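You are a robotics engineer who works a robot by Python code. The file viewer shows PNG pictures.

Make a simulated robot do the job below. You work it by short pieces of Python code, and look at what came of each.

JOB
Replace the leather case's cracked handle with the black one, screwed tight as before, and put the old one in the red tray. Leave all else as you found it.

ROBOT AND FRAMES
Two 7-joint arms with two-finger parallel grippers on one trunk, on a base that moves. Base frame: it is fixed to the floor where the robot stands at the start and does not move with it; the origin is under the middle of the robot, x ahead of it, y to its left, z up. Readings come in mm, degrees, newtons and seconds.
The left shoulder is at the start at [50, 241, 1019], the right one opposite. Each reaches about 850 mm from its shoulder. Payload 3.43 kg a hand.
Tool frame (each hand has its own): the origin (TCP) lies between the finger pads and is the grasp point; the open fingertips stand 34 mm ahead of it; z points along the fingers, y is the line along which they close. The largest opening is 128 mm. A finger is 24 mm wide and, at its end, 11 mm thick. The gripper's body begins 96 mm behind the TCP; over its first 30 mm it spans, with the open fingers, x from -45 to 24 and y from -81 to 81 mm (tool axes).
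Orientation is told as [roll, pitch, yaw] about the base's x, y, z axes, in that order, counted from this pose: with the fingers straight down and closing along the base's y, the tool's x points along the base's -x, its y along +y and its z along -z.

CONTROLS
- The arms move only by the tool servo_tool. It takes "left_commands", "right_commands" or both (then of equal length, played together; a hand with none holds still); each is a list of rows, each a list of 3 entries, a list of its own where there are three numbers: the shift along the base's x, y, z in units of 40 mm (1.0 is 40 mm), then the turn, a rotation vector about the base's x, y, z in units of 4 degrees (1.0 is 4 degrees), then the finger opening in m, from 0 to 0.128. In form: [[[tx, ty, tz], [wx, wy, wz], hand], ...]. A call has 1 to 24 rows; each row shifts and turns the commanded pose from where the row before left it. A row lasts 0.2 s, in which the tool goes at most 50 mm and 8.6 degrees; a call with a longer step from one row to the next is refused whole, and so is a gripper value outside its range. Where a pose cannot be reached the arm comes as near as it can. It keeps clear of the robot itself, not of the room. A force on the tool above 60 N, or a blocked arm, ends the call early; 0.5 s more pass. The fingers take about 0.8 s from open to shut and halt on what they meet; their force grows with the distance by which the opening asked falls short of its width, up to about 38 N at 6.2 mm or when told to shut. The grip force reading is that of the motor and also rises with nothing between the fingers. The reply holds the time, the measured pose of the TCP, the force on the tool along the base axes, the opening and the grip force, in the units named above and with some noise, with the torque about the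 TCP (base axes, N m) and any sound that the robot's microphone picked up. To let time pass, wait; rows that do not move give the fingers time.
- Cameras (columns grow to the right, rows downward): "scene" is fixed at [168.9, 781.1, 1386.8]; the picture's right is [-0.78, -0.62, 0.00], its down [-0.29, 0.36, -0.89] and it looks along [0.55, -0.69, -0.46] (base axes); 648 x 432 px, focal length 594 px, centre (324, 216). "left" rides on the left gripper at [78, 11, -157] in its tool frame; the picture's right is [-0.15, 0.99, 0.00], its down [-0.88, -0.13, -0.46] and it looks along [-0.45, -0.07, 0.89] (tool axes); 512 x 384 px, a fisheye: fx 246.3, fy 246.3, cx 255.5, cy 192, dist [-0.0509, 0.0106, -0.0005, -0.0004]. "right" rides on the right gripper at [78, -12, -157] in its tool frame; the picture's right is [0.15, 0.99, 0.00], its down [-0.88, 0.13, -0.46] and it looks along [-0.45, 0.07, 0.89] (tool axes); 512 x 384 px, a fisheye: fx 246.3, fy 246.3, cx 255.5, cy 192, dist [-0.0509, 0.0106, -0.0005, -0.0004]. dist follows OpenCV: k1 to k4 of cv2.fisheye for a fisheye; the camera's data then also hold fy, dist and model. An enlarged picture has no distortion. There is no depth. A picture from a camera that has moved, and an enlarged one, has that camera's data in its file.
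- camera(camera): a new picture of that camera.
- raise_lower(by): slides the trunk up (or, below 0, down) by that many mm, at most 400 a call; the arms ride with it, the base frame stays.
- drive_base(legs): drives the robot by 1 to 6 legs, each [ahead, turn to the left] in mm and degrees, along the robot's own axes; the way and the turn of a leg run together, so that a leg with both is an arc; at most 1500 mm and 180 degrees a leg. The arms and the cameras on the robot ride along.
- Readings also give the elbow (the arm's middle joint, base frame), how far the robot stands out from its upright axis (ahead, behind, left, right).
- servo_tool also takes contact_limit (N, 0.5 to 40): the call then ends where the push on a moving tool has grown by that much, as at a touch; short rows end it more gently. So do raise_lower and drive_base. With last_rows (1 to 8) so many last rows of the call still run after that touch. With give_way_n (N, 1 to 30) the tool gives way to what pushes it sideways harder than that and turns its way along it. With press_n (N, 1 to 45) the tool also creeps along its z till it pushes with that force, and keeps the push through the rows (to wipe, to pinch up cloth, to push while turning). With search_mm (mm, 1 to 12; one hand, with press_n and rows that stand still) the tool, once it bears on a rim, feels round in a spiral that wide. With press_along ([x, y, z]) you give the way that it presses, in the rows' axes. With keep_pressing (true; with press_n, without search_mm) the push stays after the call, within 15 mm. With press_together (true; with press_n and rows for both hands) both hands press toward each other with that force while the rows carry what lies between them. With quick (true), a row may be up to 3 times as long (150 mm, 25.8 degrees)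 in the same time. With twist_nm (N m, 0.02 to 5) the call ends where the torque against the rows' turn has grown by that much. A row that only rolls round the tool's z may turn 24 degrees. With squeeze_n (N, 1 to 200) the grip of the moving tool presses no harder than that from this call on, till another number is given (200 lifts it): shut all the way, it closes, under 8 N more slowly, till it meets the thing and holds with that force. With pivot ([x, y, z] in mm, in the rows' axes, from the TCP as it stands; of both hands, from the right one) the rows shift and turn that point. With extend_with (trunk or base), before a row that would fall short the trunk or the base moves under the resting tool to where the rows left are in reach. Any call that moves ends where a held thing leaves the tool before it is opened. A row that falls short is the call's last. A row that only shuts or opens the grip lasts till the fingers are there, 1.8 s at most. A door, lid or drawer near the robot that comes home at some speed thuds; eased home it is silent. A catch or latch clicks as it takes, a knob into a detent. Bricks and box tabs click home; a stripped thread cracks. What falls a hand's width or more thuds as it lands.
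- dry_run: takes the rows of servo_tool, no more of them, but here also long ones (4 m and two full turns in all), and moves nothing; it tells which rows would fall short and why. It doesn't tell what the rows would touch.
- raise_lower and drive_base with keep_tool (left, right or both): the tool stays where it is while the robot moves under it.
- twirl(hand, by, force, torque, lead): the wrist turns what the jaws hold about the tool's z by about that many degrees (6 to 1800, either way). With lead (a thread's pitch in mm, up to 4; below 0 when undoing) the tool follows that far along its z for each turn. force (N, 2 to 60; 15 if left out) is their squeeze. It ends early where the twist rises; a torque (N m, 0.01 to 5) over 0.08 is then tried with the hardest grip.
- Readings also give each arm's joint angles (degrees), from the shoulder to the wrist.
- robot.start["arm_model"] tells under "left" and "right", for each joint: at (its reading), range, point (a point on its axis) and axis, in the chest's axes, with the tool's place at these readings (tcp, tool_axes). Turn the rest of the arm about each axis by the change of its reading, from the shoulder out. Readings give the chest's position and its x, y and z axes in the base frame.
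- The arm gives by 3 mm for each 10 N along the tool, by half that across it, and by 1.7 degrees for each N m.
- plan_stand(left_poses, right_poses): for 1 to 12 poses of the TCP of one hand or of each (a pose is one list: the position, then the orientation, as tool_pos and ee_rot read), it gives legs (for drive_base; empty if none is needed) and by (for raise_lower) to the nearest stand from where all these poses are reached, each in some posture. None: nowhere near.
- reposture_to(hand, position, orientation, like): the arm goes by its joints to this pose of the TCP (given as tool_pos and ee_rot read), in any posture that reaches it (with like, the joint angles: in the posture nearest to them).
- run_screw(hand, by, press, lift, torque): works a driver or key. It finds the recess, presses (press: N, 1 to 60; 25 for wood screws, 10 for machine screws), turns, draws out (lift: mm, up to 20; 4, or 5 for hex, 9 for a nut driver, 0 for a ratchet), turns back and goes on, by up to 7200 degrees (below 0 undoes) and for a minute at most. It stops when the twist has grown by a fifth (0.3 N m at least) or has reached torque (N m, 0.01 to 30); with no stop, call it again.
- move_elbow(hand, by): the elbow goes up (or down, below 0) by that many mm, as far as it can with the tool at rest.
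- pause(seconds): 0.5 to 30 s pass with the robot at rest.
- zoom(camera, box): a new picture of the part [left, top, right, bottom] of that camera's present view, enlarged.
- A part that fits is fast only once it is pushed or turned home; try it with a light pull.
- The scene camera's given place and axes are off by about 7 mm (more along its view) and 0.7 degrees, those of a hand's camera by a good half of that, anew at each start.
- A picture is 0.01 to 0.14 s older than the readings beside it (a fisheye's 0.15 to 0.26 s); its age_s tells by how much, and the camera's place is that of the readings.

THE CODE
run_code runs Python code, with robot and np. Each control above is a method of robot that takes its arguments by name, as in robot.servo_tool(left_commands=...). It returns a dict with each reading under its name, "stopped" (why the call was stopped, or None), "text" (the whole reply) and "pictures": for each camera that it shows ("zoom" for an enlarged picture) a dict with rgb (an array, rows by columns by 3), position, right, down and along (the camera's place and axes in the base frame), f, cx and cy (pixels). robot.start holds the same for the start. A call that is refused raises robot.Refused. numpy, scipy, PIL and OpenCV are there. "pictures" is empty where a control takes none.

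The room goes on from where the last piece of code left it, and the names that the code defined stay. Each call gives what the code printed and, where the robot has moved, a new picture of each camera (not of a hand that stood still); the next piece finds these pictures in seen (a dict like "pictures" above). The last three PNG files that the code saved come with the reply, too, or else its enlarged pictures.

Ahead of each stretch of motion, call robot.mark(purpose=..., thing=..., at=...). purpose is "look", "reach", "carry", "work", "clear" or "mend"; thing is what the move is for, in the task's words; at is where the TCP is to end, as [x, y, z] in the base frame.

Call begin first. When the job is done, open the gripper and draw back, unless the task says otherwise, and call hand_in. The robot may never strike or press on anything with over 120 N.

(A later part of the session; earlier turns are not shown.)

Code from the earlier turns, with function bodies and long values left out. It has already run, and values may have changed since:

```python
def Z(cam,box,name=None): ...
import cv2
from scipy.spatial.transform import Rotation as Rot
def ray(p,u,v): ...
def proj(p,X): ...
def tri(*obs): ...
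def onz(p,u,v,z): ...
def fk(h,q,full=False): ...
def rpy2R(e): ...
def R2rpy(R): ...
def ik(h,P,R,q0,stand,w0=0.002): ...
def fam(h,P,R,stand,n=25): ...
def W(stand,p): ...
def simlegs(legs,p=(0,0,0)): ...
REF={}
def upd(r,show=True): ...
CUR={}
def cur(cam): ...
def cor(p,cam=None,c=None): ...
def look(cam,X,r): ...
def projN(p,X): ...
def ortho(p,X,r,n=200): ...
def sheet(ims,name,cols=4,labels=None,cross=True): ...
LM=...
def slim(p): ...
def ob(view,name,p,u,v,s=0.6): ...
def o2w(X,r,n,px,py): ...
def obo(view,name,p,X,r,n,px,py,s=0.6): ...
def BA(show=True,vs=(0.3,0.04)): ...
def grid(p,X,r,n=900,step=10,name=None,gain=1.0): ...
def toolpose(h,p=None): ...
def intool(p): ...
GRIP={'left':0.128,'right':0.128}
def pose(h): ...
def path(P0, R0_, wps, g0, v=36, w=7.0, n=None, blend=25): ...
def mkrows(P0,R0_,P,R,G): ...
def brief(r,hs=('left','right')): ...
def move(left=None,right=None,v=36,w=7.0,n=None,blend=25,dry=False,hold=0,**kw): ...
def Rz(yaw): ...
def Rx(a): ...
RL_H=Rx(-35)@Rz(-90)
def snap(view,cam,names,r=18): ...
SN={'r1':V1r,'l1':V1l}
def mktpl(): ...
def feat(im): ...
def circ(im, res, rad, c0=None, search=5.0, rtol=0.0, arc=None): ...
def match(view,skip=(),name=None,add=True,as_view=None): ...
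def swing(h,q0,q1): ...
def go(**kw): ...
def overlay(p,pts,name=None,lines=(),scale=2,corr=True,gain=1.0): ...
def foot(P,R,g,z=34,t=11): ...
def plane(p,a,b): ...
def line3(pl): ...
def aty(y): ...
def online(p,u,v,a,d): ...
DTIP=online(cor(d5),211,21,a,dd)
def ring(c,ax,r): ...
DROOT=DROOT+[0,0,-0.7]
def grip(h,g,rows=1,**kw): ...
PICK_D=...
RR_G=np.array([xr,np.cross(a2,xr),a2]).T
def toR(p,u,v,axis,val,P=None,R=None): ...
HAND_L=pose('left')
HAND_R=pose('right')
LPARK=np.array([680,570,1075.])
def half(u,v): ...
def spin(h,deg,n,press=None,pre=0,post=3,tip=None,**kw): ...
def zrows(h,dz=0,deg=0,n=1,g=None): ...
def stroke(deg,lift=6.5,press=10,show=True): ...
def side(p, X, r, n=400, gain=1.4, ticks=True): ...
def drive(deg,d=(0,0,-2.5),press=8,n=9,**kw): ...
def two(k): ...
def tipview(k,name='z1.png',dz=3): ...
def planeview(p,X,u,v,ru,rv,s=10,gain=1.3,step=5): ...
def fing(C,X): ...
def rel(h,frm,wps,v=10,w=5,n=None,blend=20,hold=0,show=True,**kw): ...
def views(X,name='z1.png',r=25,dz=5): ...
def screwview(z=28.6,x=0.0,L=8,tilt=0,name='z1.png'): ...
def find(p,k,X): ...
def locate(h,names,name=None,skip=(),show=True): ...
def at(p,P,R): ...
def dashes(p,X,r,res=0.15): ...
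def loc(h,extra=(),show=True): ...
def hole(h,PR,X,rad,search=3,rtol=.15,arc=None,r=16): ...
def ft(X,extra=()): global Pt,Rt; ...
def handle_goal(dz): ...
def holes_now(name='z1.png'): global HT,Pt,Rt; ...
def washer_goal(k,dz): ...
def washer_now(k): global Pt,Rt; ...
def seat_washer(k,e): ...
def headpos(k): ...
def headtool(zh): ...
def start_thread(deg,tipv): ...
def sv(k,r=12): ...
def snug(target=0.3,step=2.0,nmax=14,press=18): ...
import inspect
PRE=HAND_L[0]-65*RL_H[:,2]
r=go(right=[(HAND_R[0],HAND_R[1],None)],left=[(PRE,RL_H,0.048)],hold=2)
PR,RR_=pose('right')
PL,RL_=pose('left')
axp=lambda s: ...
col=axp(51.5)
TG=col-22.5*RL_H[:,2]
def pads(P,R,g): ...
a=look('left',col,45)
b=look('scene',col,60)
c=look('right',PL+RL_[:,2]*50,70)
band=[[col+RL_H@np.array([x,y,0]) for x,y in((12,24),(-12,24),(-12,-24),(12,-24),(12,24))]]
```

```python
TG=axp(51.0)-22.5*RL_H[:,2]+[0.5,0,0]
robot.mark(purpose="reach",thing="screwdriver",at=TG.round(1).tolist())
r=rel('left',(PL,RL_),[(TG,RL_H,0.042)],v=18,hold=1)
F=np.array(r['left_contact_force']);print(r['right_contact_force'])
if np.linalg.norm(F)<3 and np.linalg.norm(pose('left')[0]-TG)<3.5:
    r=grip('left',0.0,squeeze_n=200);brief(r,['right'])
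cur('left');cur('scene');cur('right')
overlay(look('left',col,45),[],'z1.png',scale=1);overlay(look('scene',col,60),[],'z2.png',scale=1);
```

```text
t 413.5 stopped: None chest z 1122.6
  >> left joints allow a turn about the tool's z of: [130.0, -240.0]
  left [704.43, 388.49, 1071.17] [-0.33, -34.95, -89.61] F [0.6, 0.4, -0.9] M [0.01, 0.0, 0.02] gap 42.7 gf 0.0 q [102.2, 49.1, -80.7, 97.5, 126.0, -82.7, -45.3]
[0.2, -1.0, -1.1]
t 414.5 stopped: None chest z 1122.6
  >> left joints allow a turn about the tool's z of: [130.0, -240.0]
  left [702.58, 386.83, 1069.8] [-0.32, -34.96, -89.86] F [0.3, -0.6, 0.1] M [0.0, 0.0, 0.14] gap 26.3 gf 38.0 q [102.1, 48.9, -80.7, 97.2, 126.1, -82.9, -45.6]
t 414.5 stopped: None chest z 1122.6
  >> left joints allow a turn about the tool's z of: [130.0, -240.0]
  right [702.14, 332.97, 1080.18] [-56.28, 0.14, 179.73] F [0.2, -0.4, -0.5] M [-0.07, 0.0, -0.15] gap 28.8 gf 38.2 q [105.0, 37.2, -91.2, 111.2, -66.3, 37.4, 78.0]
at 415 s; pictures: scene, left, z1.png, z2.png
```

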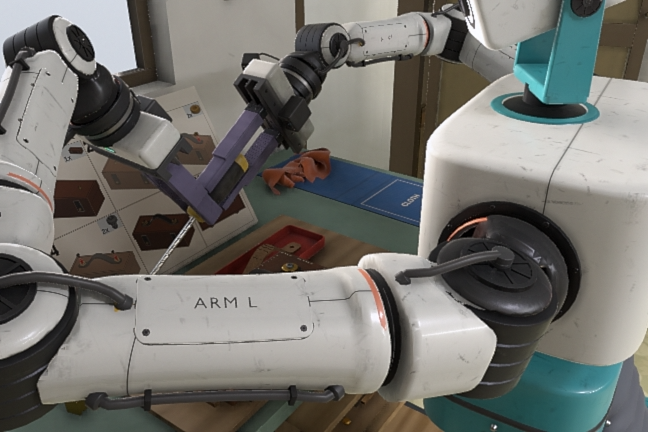

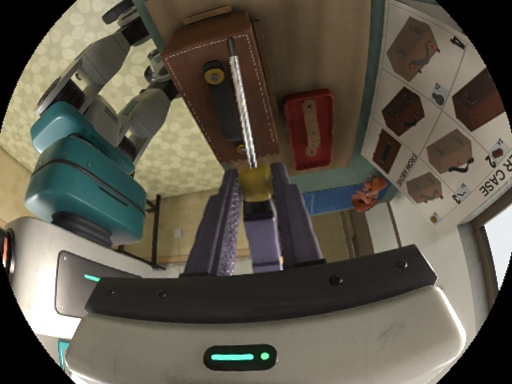

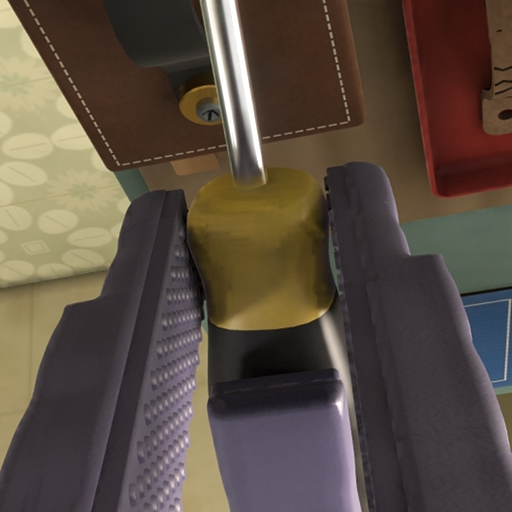

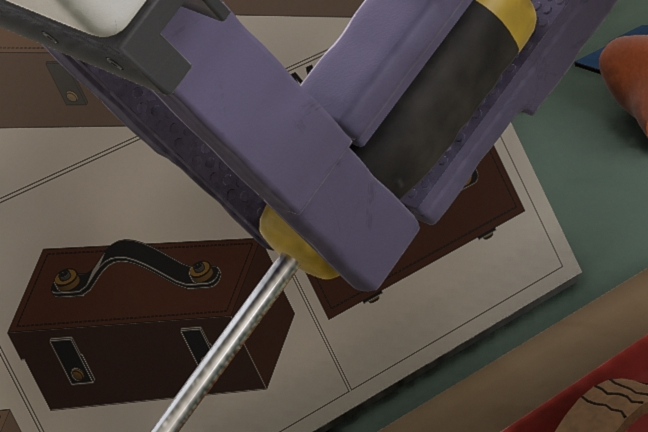

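```python
PR,RR_=pose('right');RP=PR-150*RR_[:,2]
robot.mark(purpose="clear",thing="screwdriver",at=RP.round(1).tolist())
r=grip('right',0.054);print(r['left_finger_gap'],r['left_contact_force'])
assert abs(r['left_finger_gap']-26.2)<1.5
r=rel('right',(PR,RR_),[(RP,None,None)],v=32,hold=1);brief(r,['left'])
cur('left');cur('scene');cur('right')
PL,RL_=pose('left');dax=lambda s,P=None,R=None:(PL if P is None else P)+(RL_ if R is None else R)@np.array([s,0,22.5])
overlay(look('scene',dax(0),130),[dax(s) for s in(-85,0,50,117)],'z2.png')
overlay(look('right',dax(0),90),[dax(s) for s in(-85,0,50,117)],'z3.png')
overlay(CUR['left'],[dax(s) for s in(0,50,117)]+[dax(s,*PICK_D) for s in(-85,0,117)],'z1.png',foot(*PICK_D,50));print(DTIP,DROOT)
```

```text
t 415.3 stopped: None chest z 1122.6
  >> right joints allow a turn about the tool's z of: [180.0, -250.0]
  right [702.26, 333.01, 1080.31] [-56.29, 0.14, 179.72] F [-0.9, -0.1, 0.3] M [0.02, -0.02, -0.01] gap 53.7 gf 0.2 q [105.0, 37.1, -91.2, 111.1, -66.3, 37.4, 78.1]
26.3 [-0.2, 0.4, 0.1]
t 417.1 stopped: None chest z 1122.6
  >> right joints allow a turn about the tool's z of: [150.0, -250.0]
  right [700.93, 208.34, 1164.04] [-56.31, 0.23, -179.83] F [0.7, 0.0, -0.3] M [0.0, 0.02, -0.02] gap 53.7 gf 0.0 q [108.0, 56.0, -78.6, 112.0, -49.0, 57.4, 66.0]
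t 417.1 stopped: None chest z 1122.6
  >> right joints allow a turn about the tool's z of: [150.0, -250.0]
  left [702.72, 387.06, 1071.38] [-0.3, -34.92, -90.21] F [0.2, -0.6, 0.8] M [-0.01, 0.0, -0.01] gap 26.3 gf 38.3 q [102.0, 48.9, -80.7, 97.1, 126.1, -83.0, -45.9]
[771.906 494.962 815.332] [790.996 395.672 824.211]
at 417 s; pictures: scene, right, z2.png, z3.png, z1.png
```

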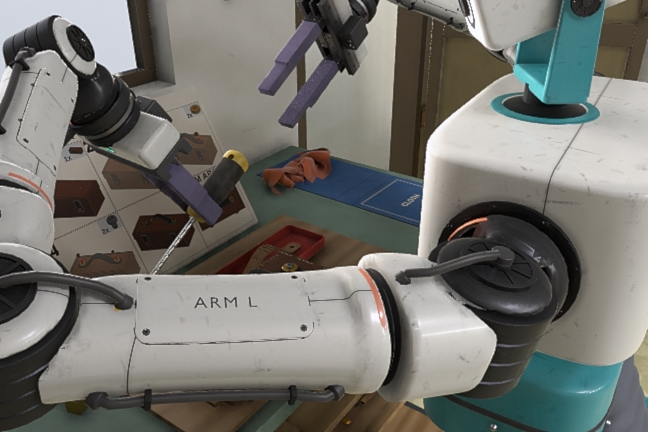

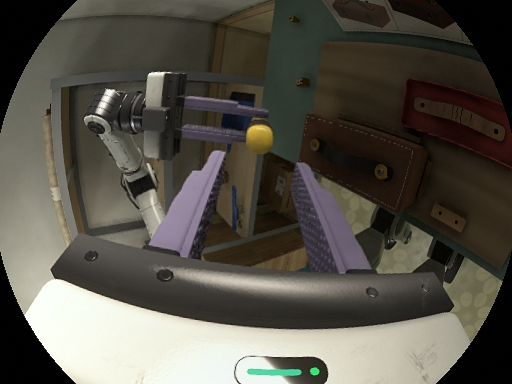

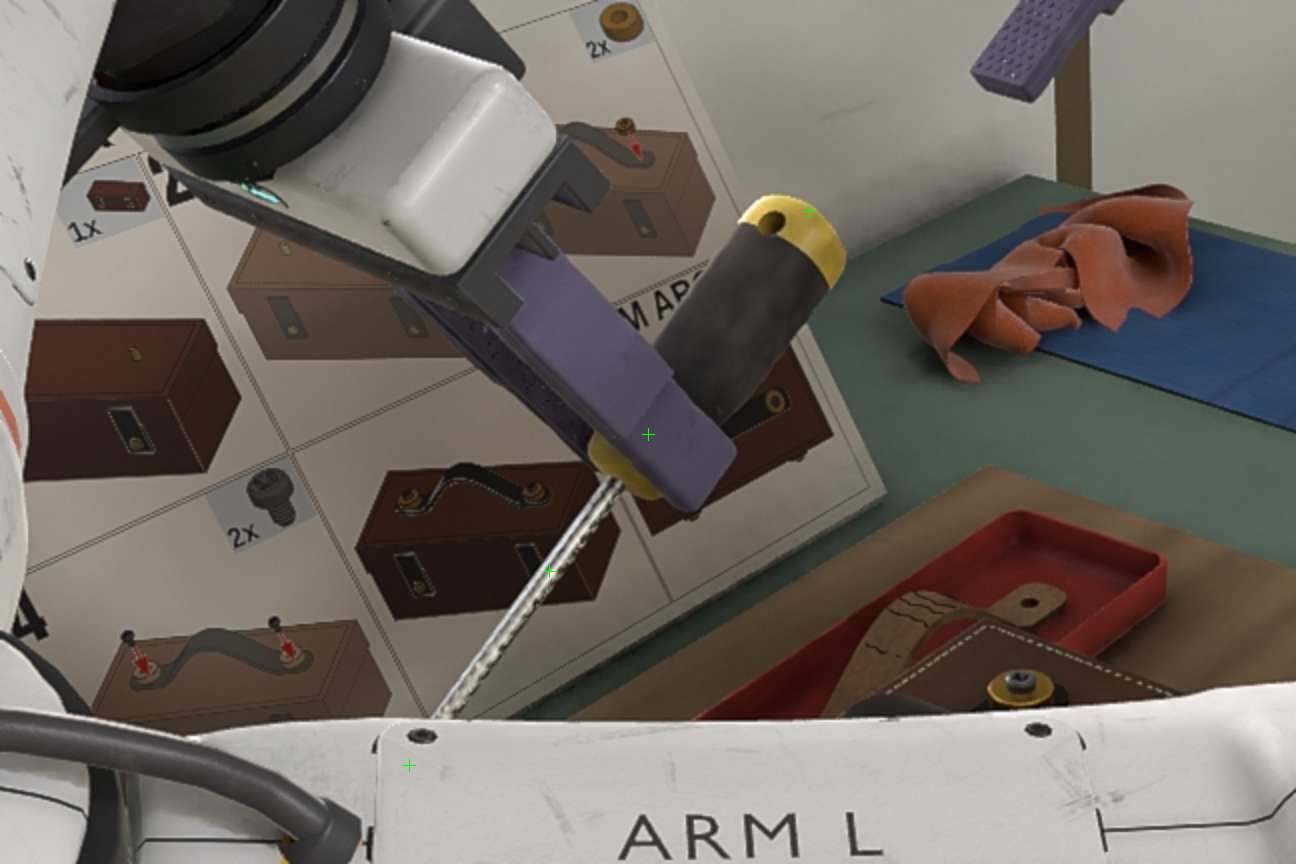

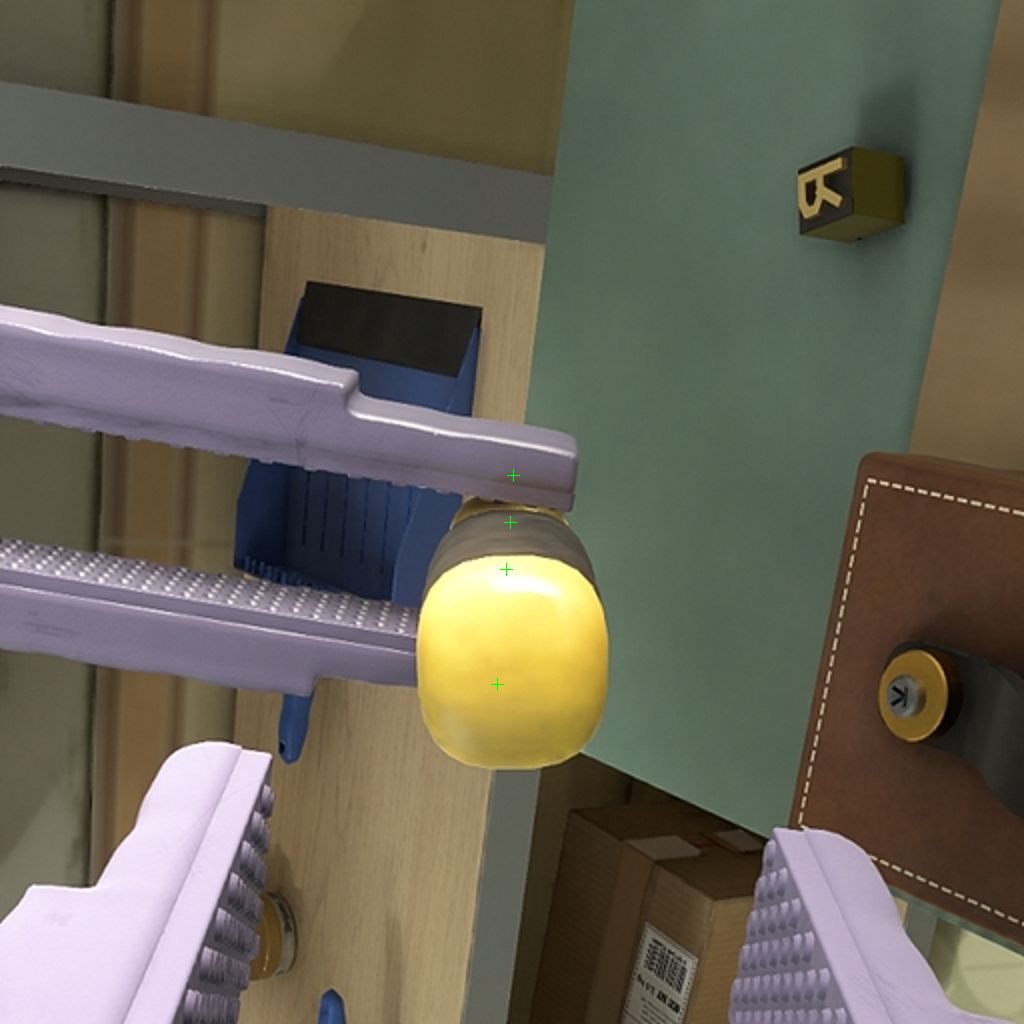

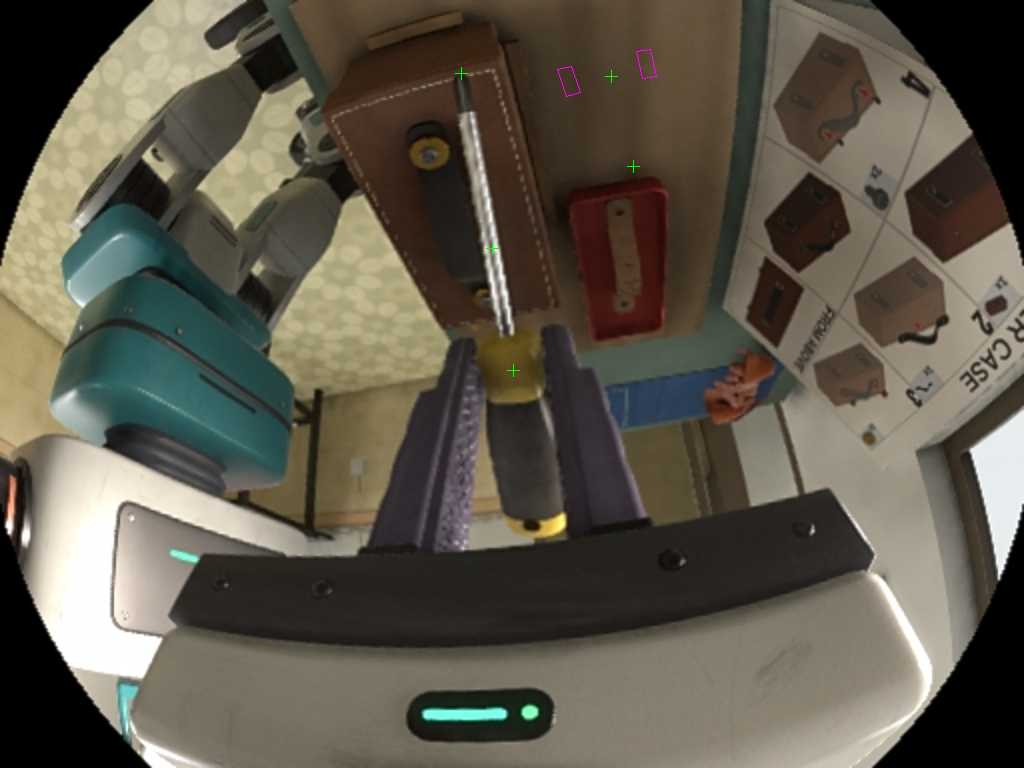

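```python
RD=PICK_D[1]@Rot.from_rotvec([0,np.radians(-0.9),0]).as_matrix();print(R2rpy(RD),RD[:,0])
assert RD[2,0]<PICK_D[1][2,0]
PD=PICK_D[0]
robot.mark(purpose="carry",thing="screwdriver",at=PD.round(1).tolist())
r=go(left=[(PD+[0,0,150],RD,None),(PD+[0,0,11],RD,None)],blend=45,v=34,hold=1)
cur('left');cur('scene');cur('right')
overlay(look('right',PD+[0,0,-20],130),[DTIP,DROOT],'z3.png');
overlay(look('left',DTIP*.5+DROOT*.5,80),[DTIP,DROOT],'z1.png');
```

```text
[  0.148  -6.013 -79.243] [-0.186  0.977 -0.105]
10 rows; every row is in reach
t 419.7 stopped: None chest z 1124.2
  >> left joints allow a turn about the tool's z of: [130.0, -210.0]
  left [793.03, 382.86, 856.25] [0.27, -6.08, -79.13] F [0.4, -0.1, -0.5] M [0.02, 0.01, -0.01] gap 26.3 gf 38.4 q [93.9, 25.6, -102.1, 81.2, 98.2, -74.9, -33.5]
at 420 s; pictures: scene, left, z3.png, z1.png
```

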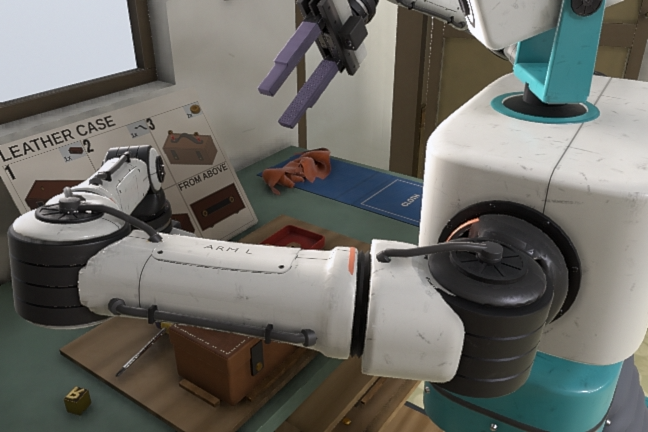

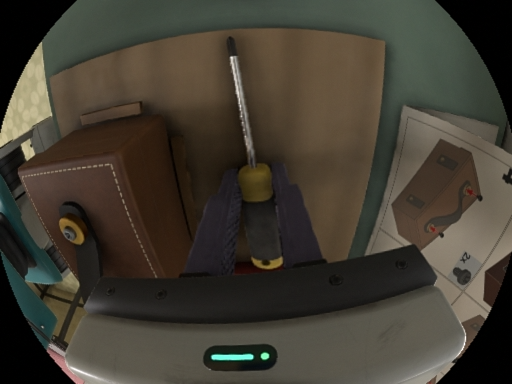

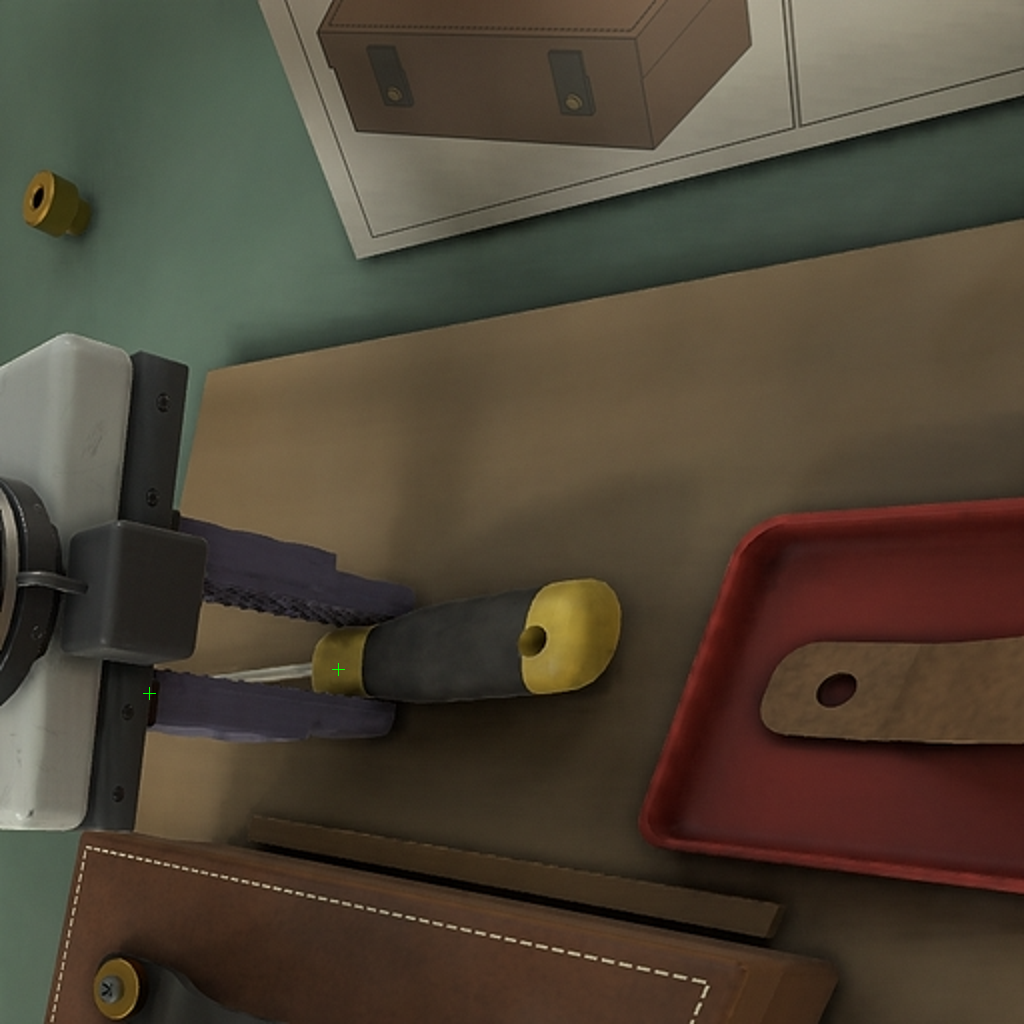

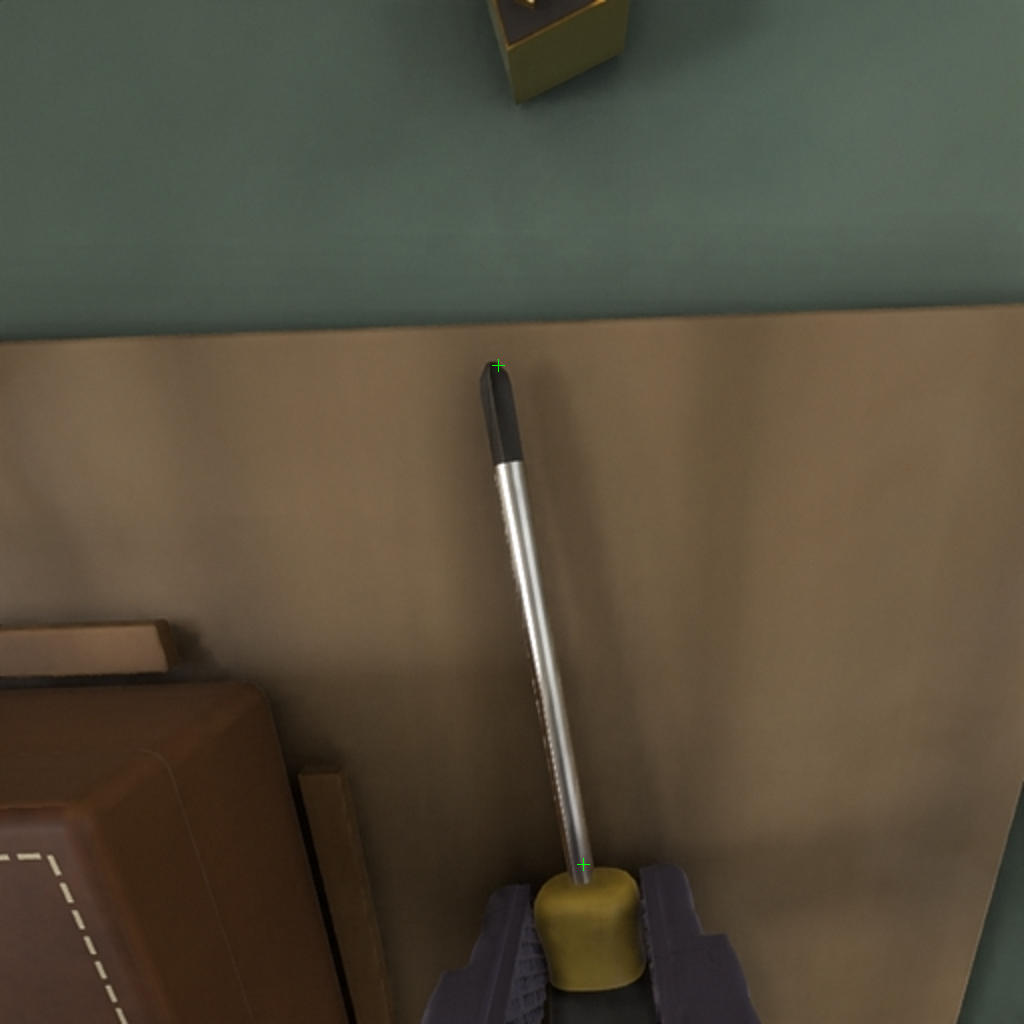

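```python
r=upd(robot.servo_tool(left_commands=zrows('left',-14,8),contact_limit=2.5),False);brief(r,['left'])
z=pose('left')[0][2]
if r['stopped'] and z<851.5:
    r=grip('left',0.05)
cur('left');cur('right')
overlay(look('right',PD+[0,0,-20],130),[DTIP,DROOT],'z3.png',scale=1);
overlay(look('left',DTIP*.5+DROOT*.5,80),[DTIP,DROOT],'z1.png',scale=1);
```

```text
t 420.9 stopped: stopped in row 1 (left hand): the force on the tool changed by as much as was asked; the commanded pose now lies on the row's line, as far along as the tool got chest z 1124.2
  >> left joints allow a turn about the tool's z of: [140.0, -200.0]
  >> stopped in row 1 (left hand): the force on the tool changed by as much as was asked; the commanded pose now lies on the row's line, as far along as the tool got
  left [792.68, 384.81, 850.06] [0.35, -6.09, -75.14] F [-0.3, 0.0, 0.6] M [0.02, 0.03, 0.0] gap 26.3 gf 38.4 q [93.1, 25.8, -102.3, 81.5, 97.1, -74.2, -29.1]
t 421.6 stopped: None chest z 1124.2
  >> left joints allow a turn about the tool's z of: [140.0, -200.0]
  left [792.66, 384.82, 850.05] [0.35, -6.09, -75.15] F [0.4, -0.1, 0.0] M [0.01, -0.02, 0.02] gap 50.4 gf 0.1 q [93.2, 25.8, -102.3, 81.5, 97.1, -74.2, -29.1]
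at 422 s; pictures: scene, left, z3.png, z1.png
```

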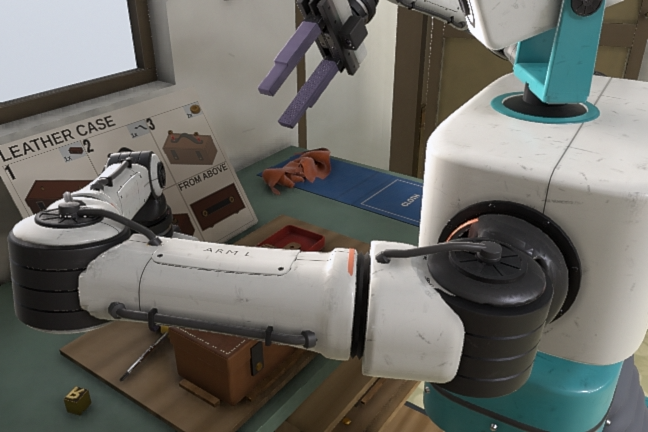

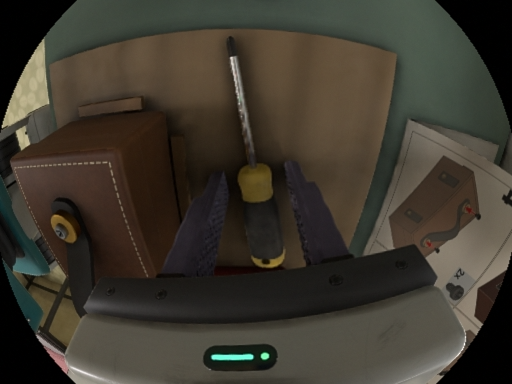

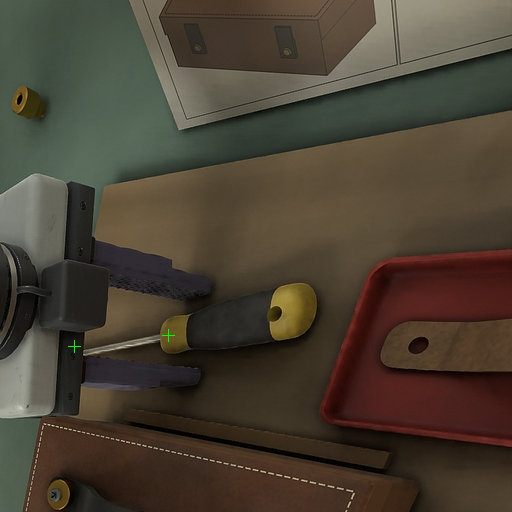

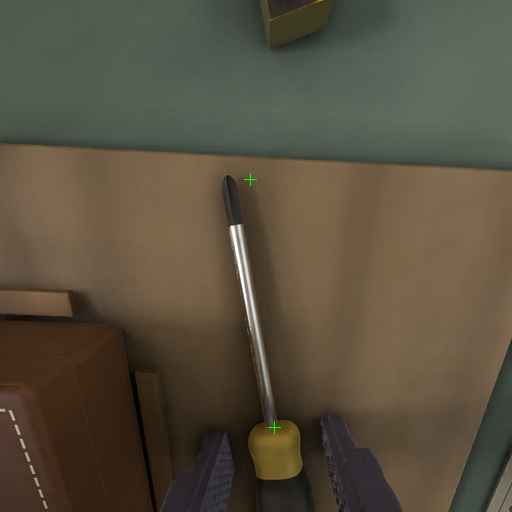

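```python
PL,RL_=pose('left');END=np.array([735,480,1110.])
robot.mark(purpose="clear",thing="screwdriver",at=END.tolist())
r=go(left=[(PL+[0,0,150],None,None),(END,Rx(-20)@Rz(-88),0.06)],blend=50,hold=2)
cur('left');cur('right');cur('scene')
print({k:type(v) for k,v in REF.items()},list(REF.values())[0].keys() if isinstance(list(REF.values())[0],dict) else '')
ims=[side(look('left',LM[k],24),LM[k]-[0,0,4],22,400) for k in 'AB']+[side(look('right',LM[k],24),LM[k]-[0,0,4],22,400) for k in 'AB']
ims+=[np.clip(ortho(look(c,LM[k],24),LM[k],22,400)*1.5,0,255).astype(np.uint8) for c in('left','right') for k in 'AB']
sheet(ims,'z1.png',4,cross=False)
sheet([robot.start['pictures']['scene']['rgb'],CUR['scene']['rgb']],'z2.png',2,cross=False)
```

```text
10 rows; every row is in reach
t 424.1 stopped: None chest z 1124.0
  >> left joints allow a turn about the tool's z of: [120.0, -240.0]
  left [733.48, 479.0, 1109.43] [-0.76, -19.84, -87.94] F [0.1, 0.2, -0.6] M [0.01, -0.01, -0.01] gap 59.4 gf 0.1 q [111.4, 44.3, -84.3, 80.0, 119.7, -101.6, -52.4]
{'drv': <class 'dict'>, 'blk': <class 'dict'>, 'tray': <class 'dict'>, 'case': <class 'dict'>} dict_keys(['position', 'right', 'down', 'along', 'f', 'cx', 'cy', 'age_s', 'rgb', 'cam'])
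at 424 s; pictures: scene, left, z1.png, z2.png
```

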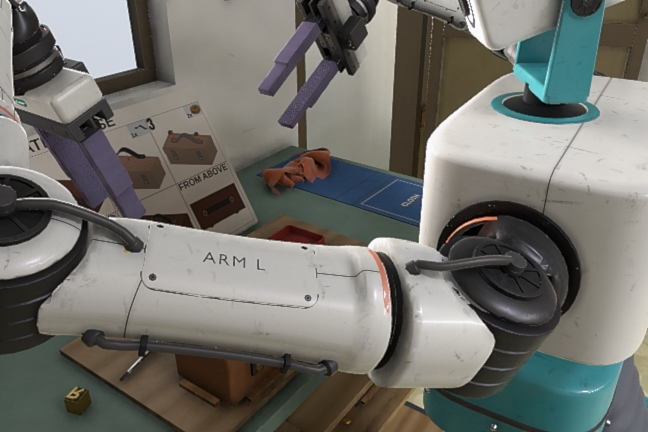

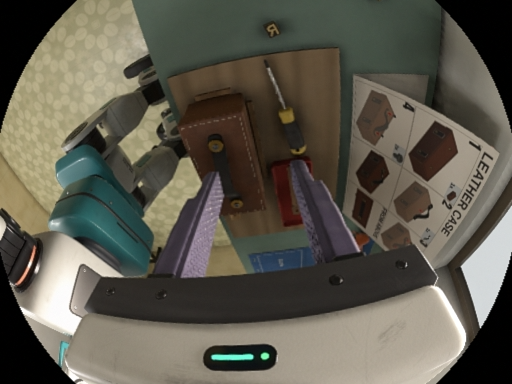

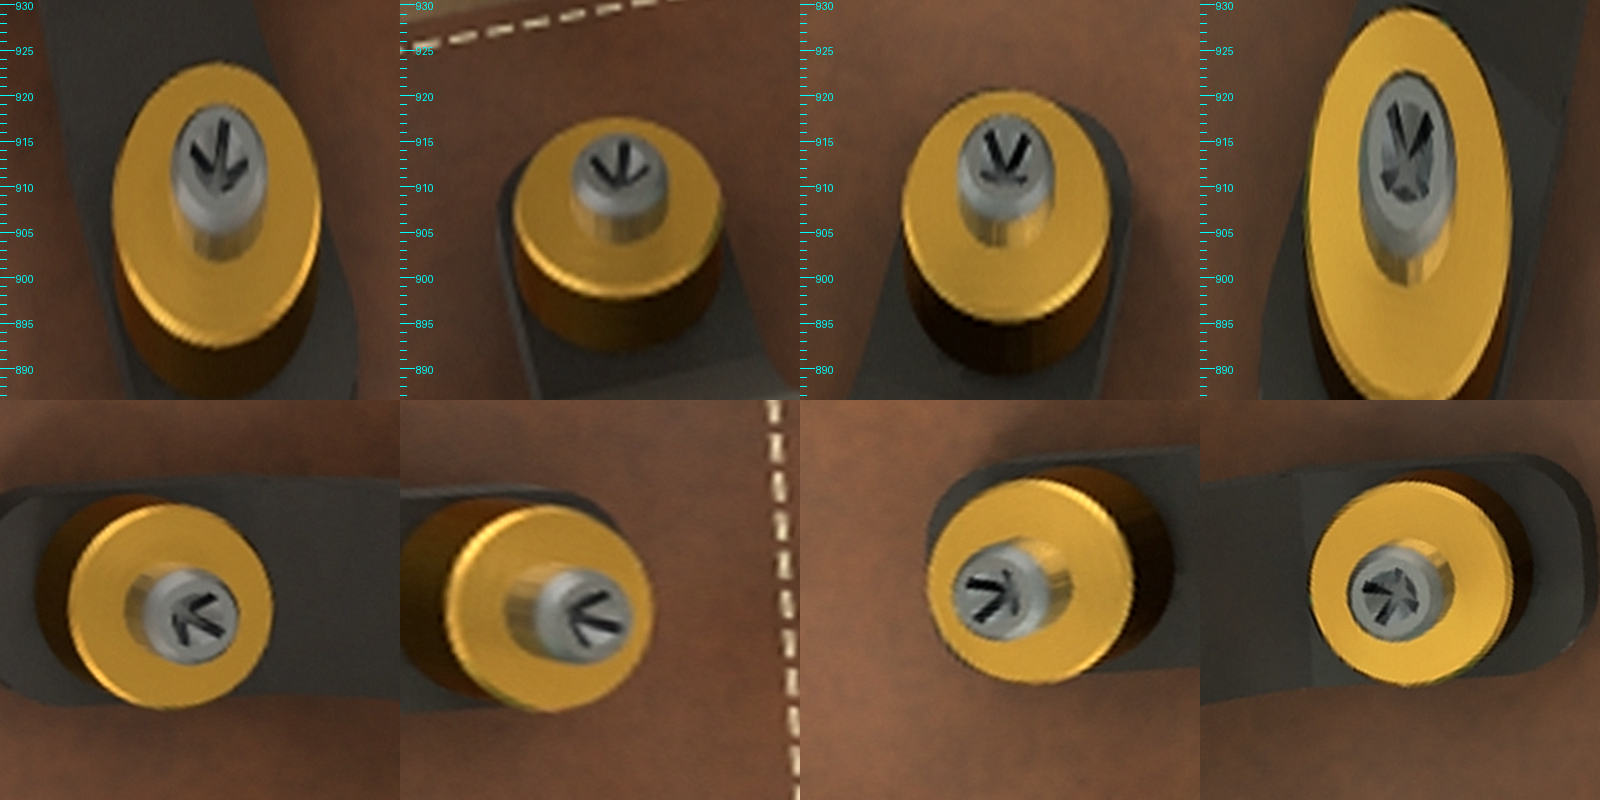

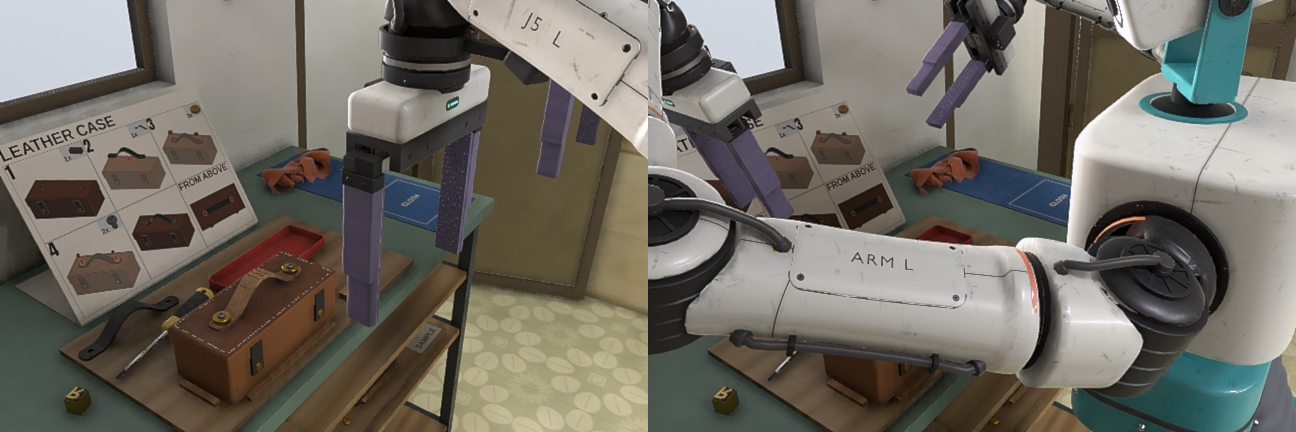

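```python
overlay(look('right',[750,250,850],200),[],'z1.png',gain=1.4)
overlay(look('left',[740,380,850],170),[DTIP,DROOT],'z2.png',gain=1.3)
def rewarp(ref,p):
    H,W=ref['rgb'].shape[:2];u,v=np.meshgrid(np.arange(W),np.arange(H))
    d=np.array(ref['along'])+((u-ref['cx'])/ref['f'])[...,None]*np.array(ref['right'])+((v-ref['cy'])/ref['f'])[...,None]*np.array(ref['down'])
    uv=projN(p,np.array(p['position'])+d*1000).astype(np.float32);return cv2.remap(p['rgb'],uv[...,0],uv[...,1],cv2.INTER_CUBIC)
sheet([REF['case']['rgb'],rewarp(REF['case'],CUR['scene']),REF['tray']['rgb'],rewarp(REF['tray'],CUR['scene'])],'z3.png',2,cross=False)
```

```text
at 424 s; pictures: z1.png, z2.png, z3.png
```

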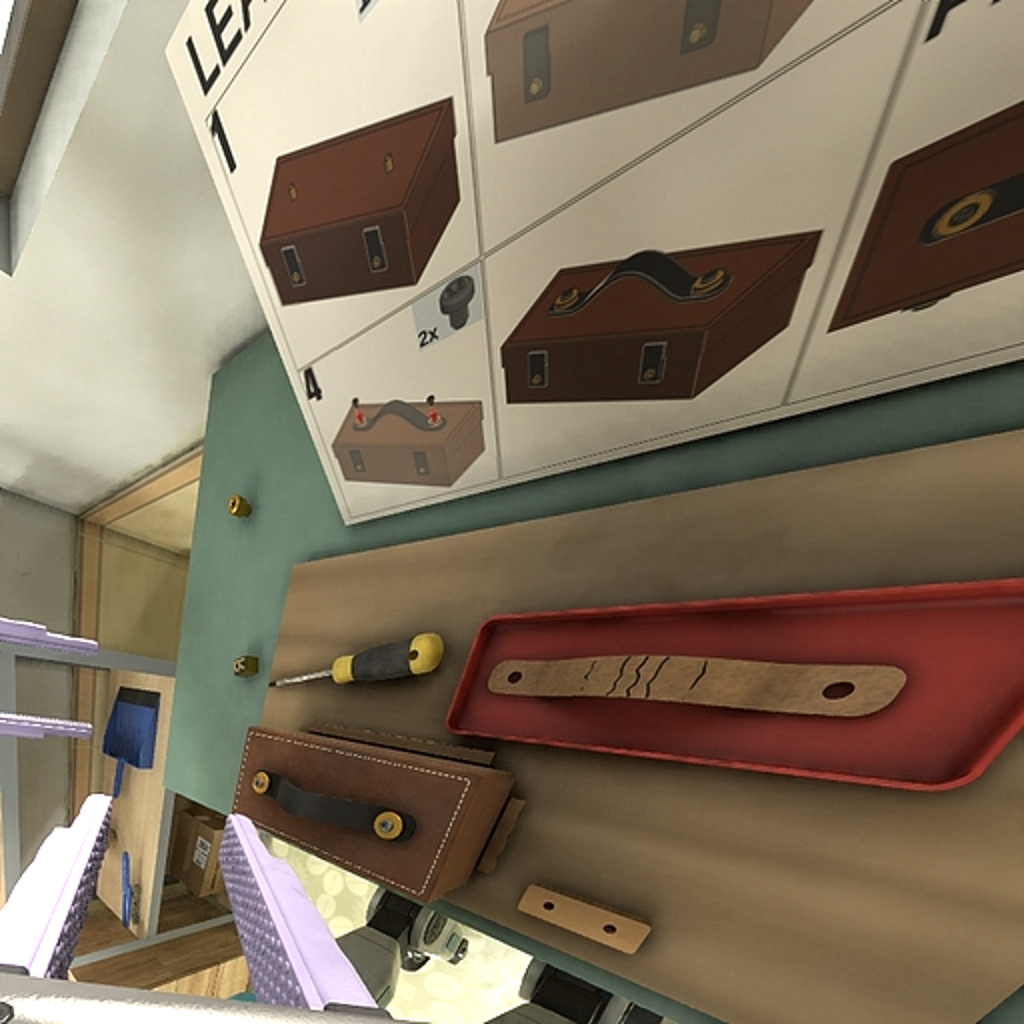

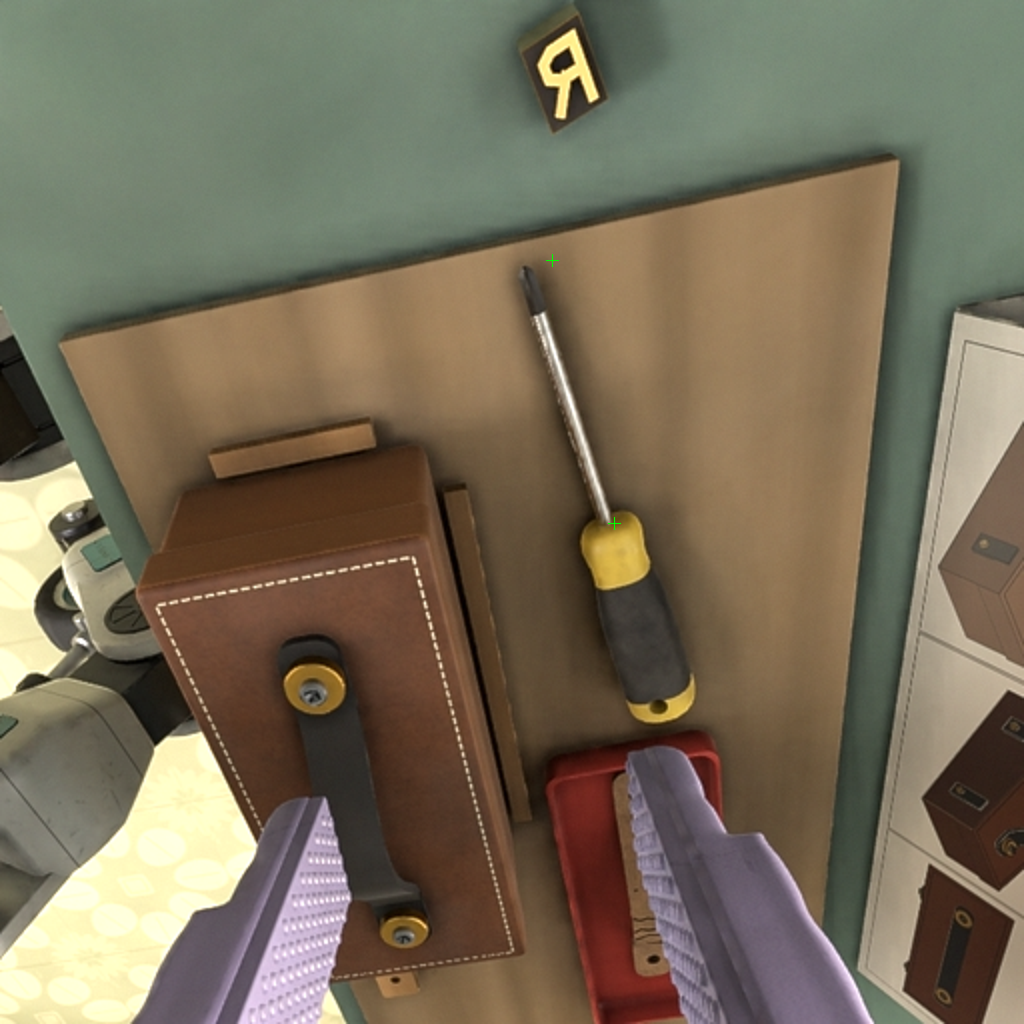

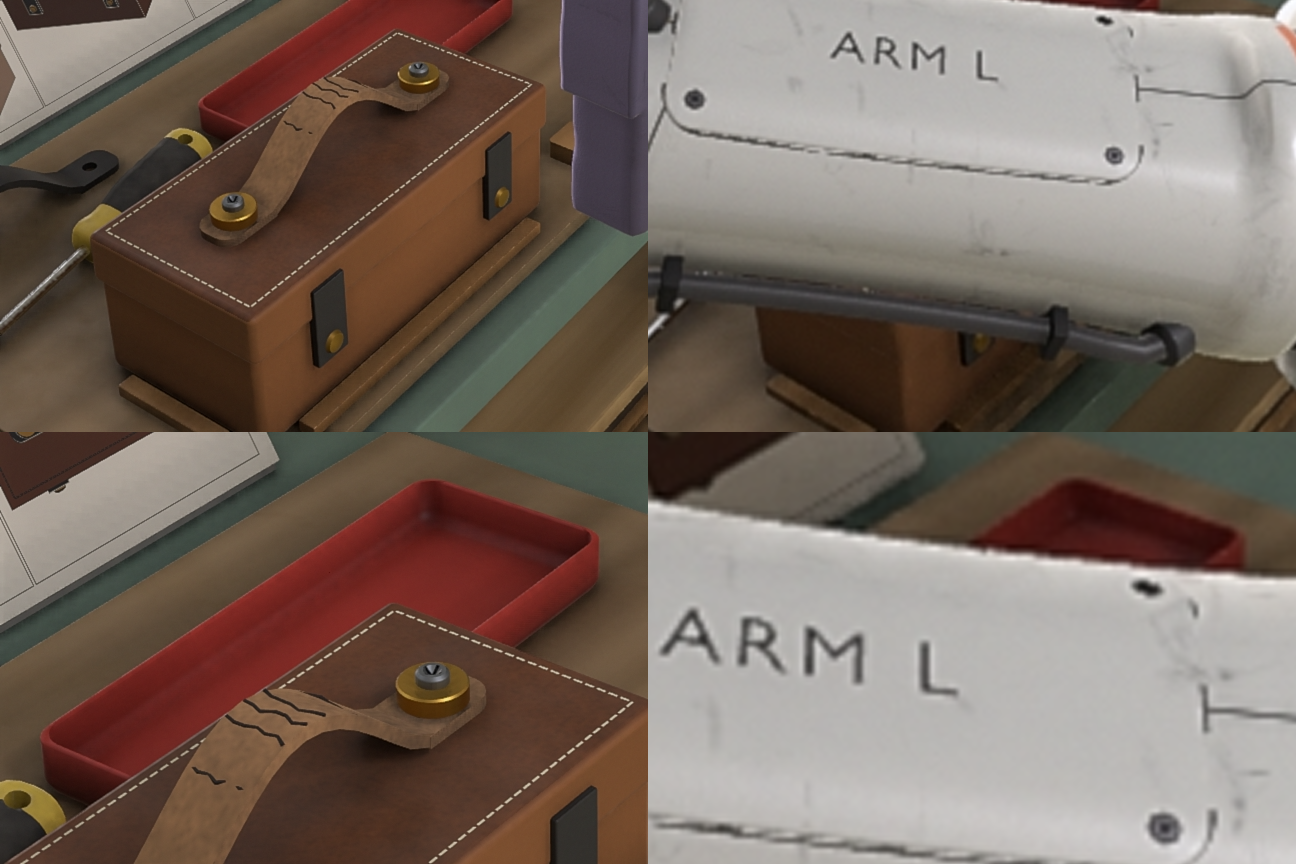

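Request:
hand_in()

```text
Handed in.
```

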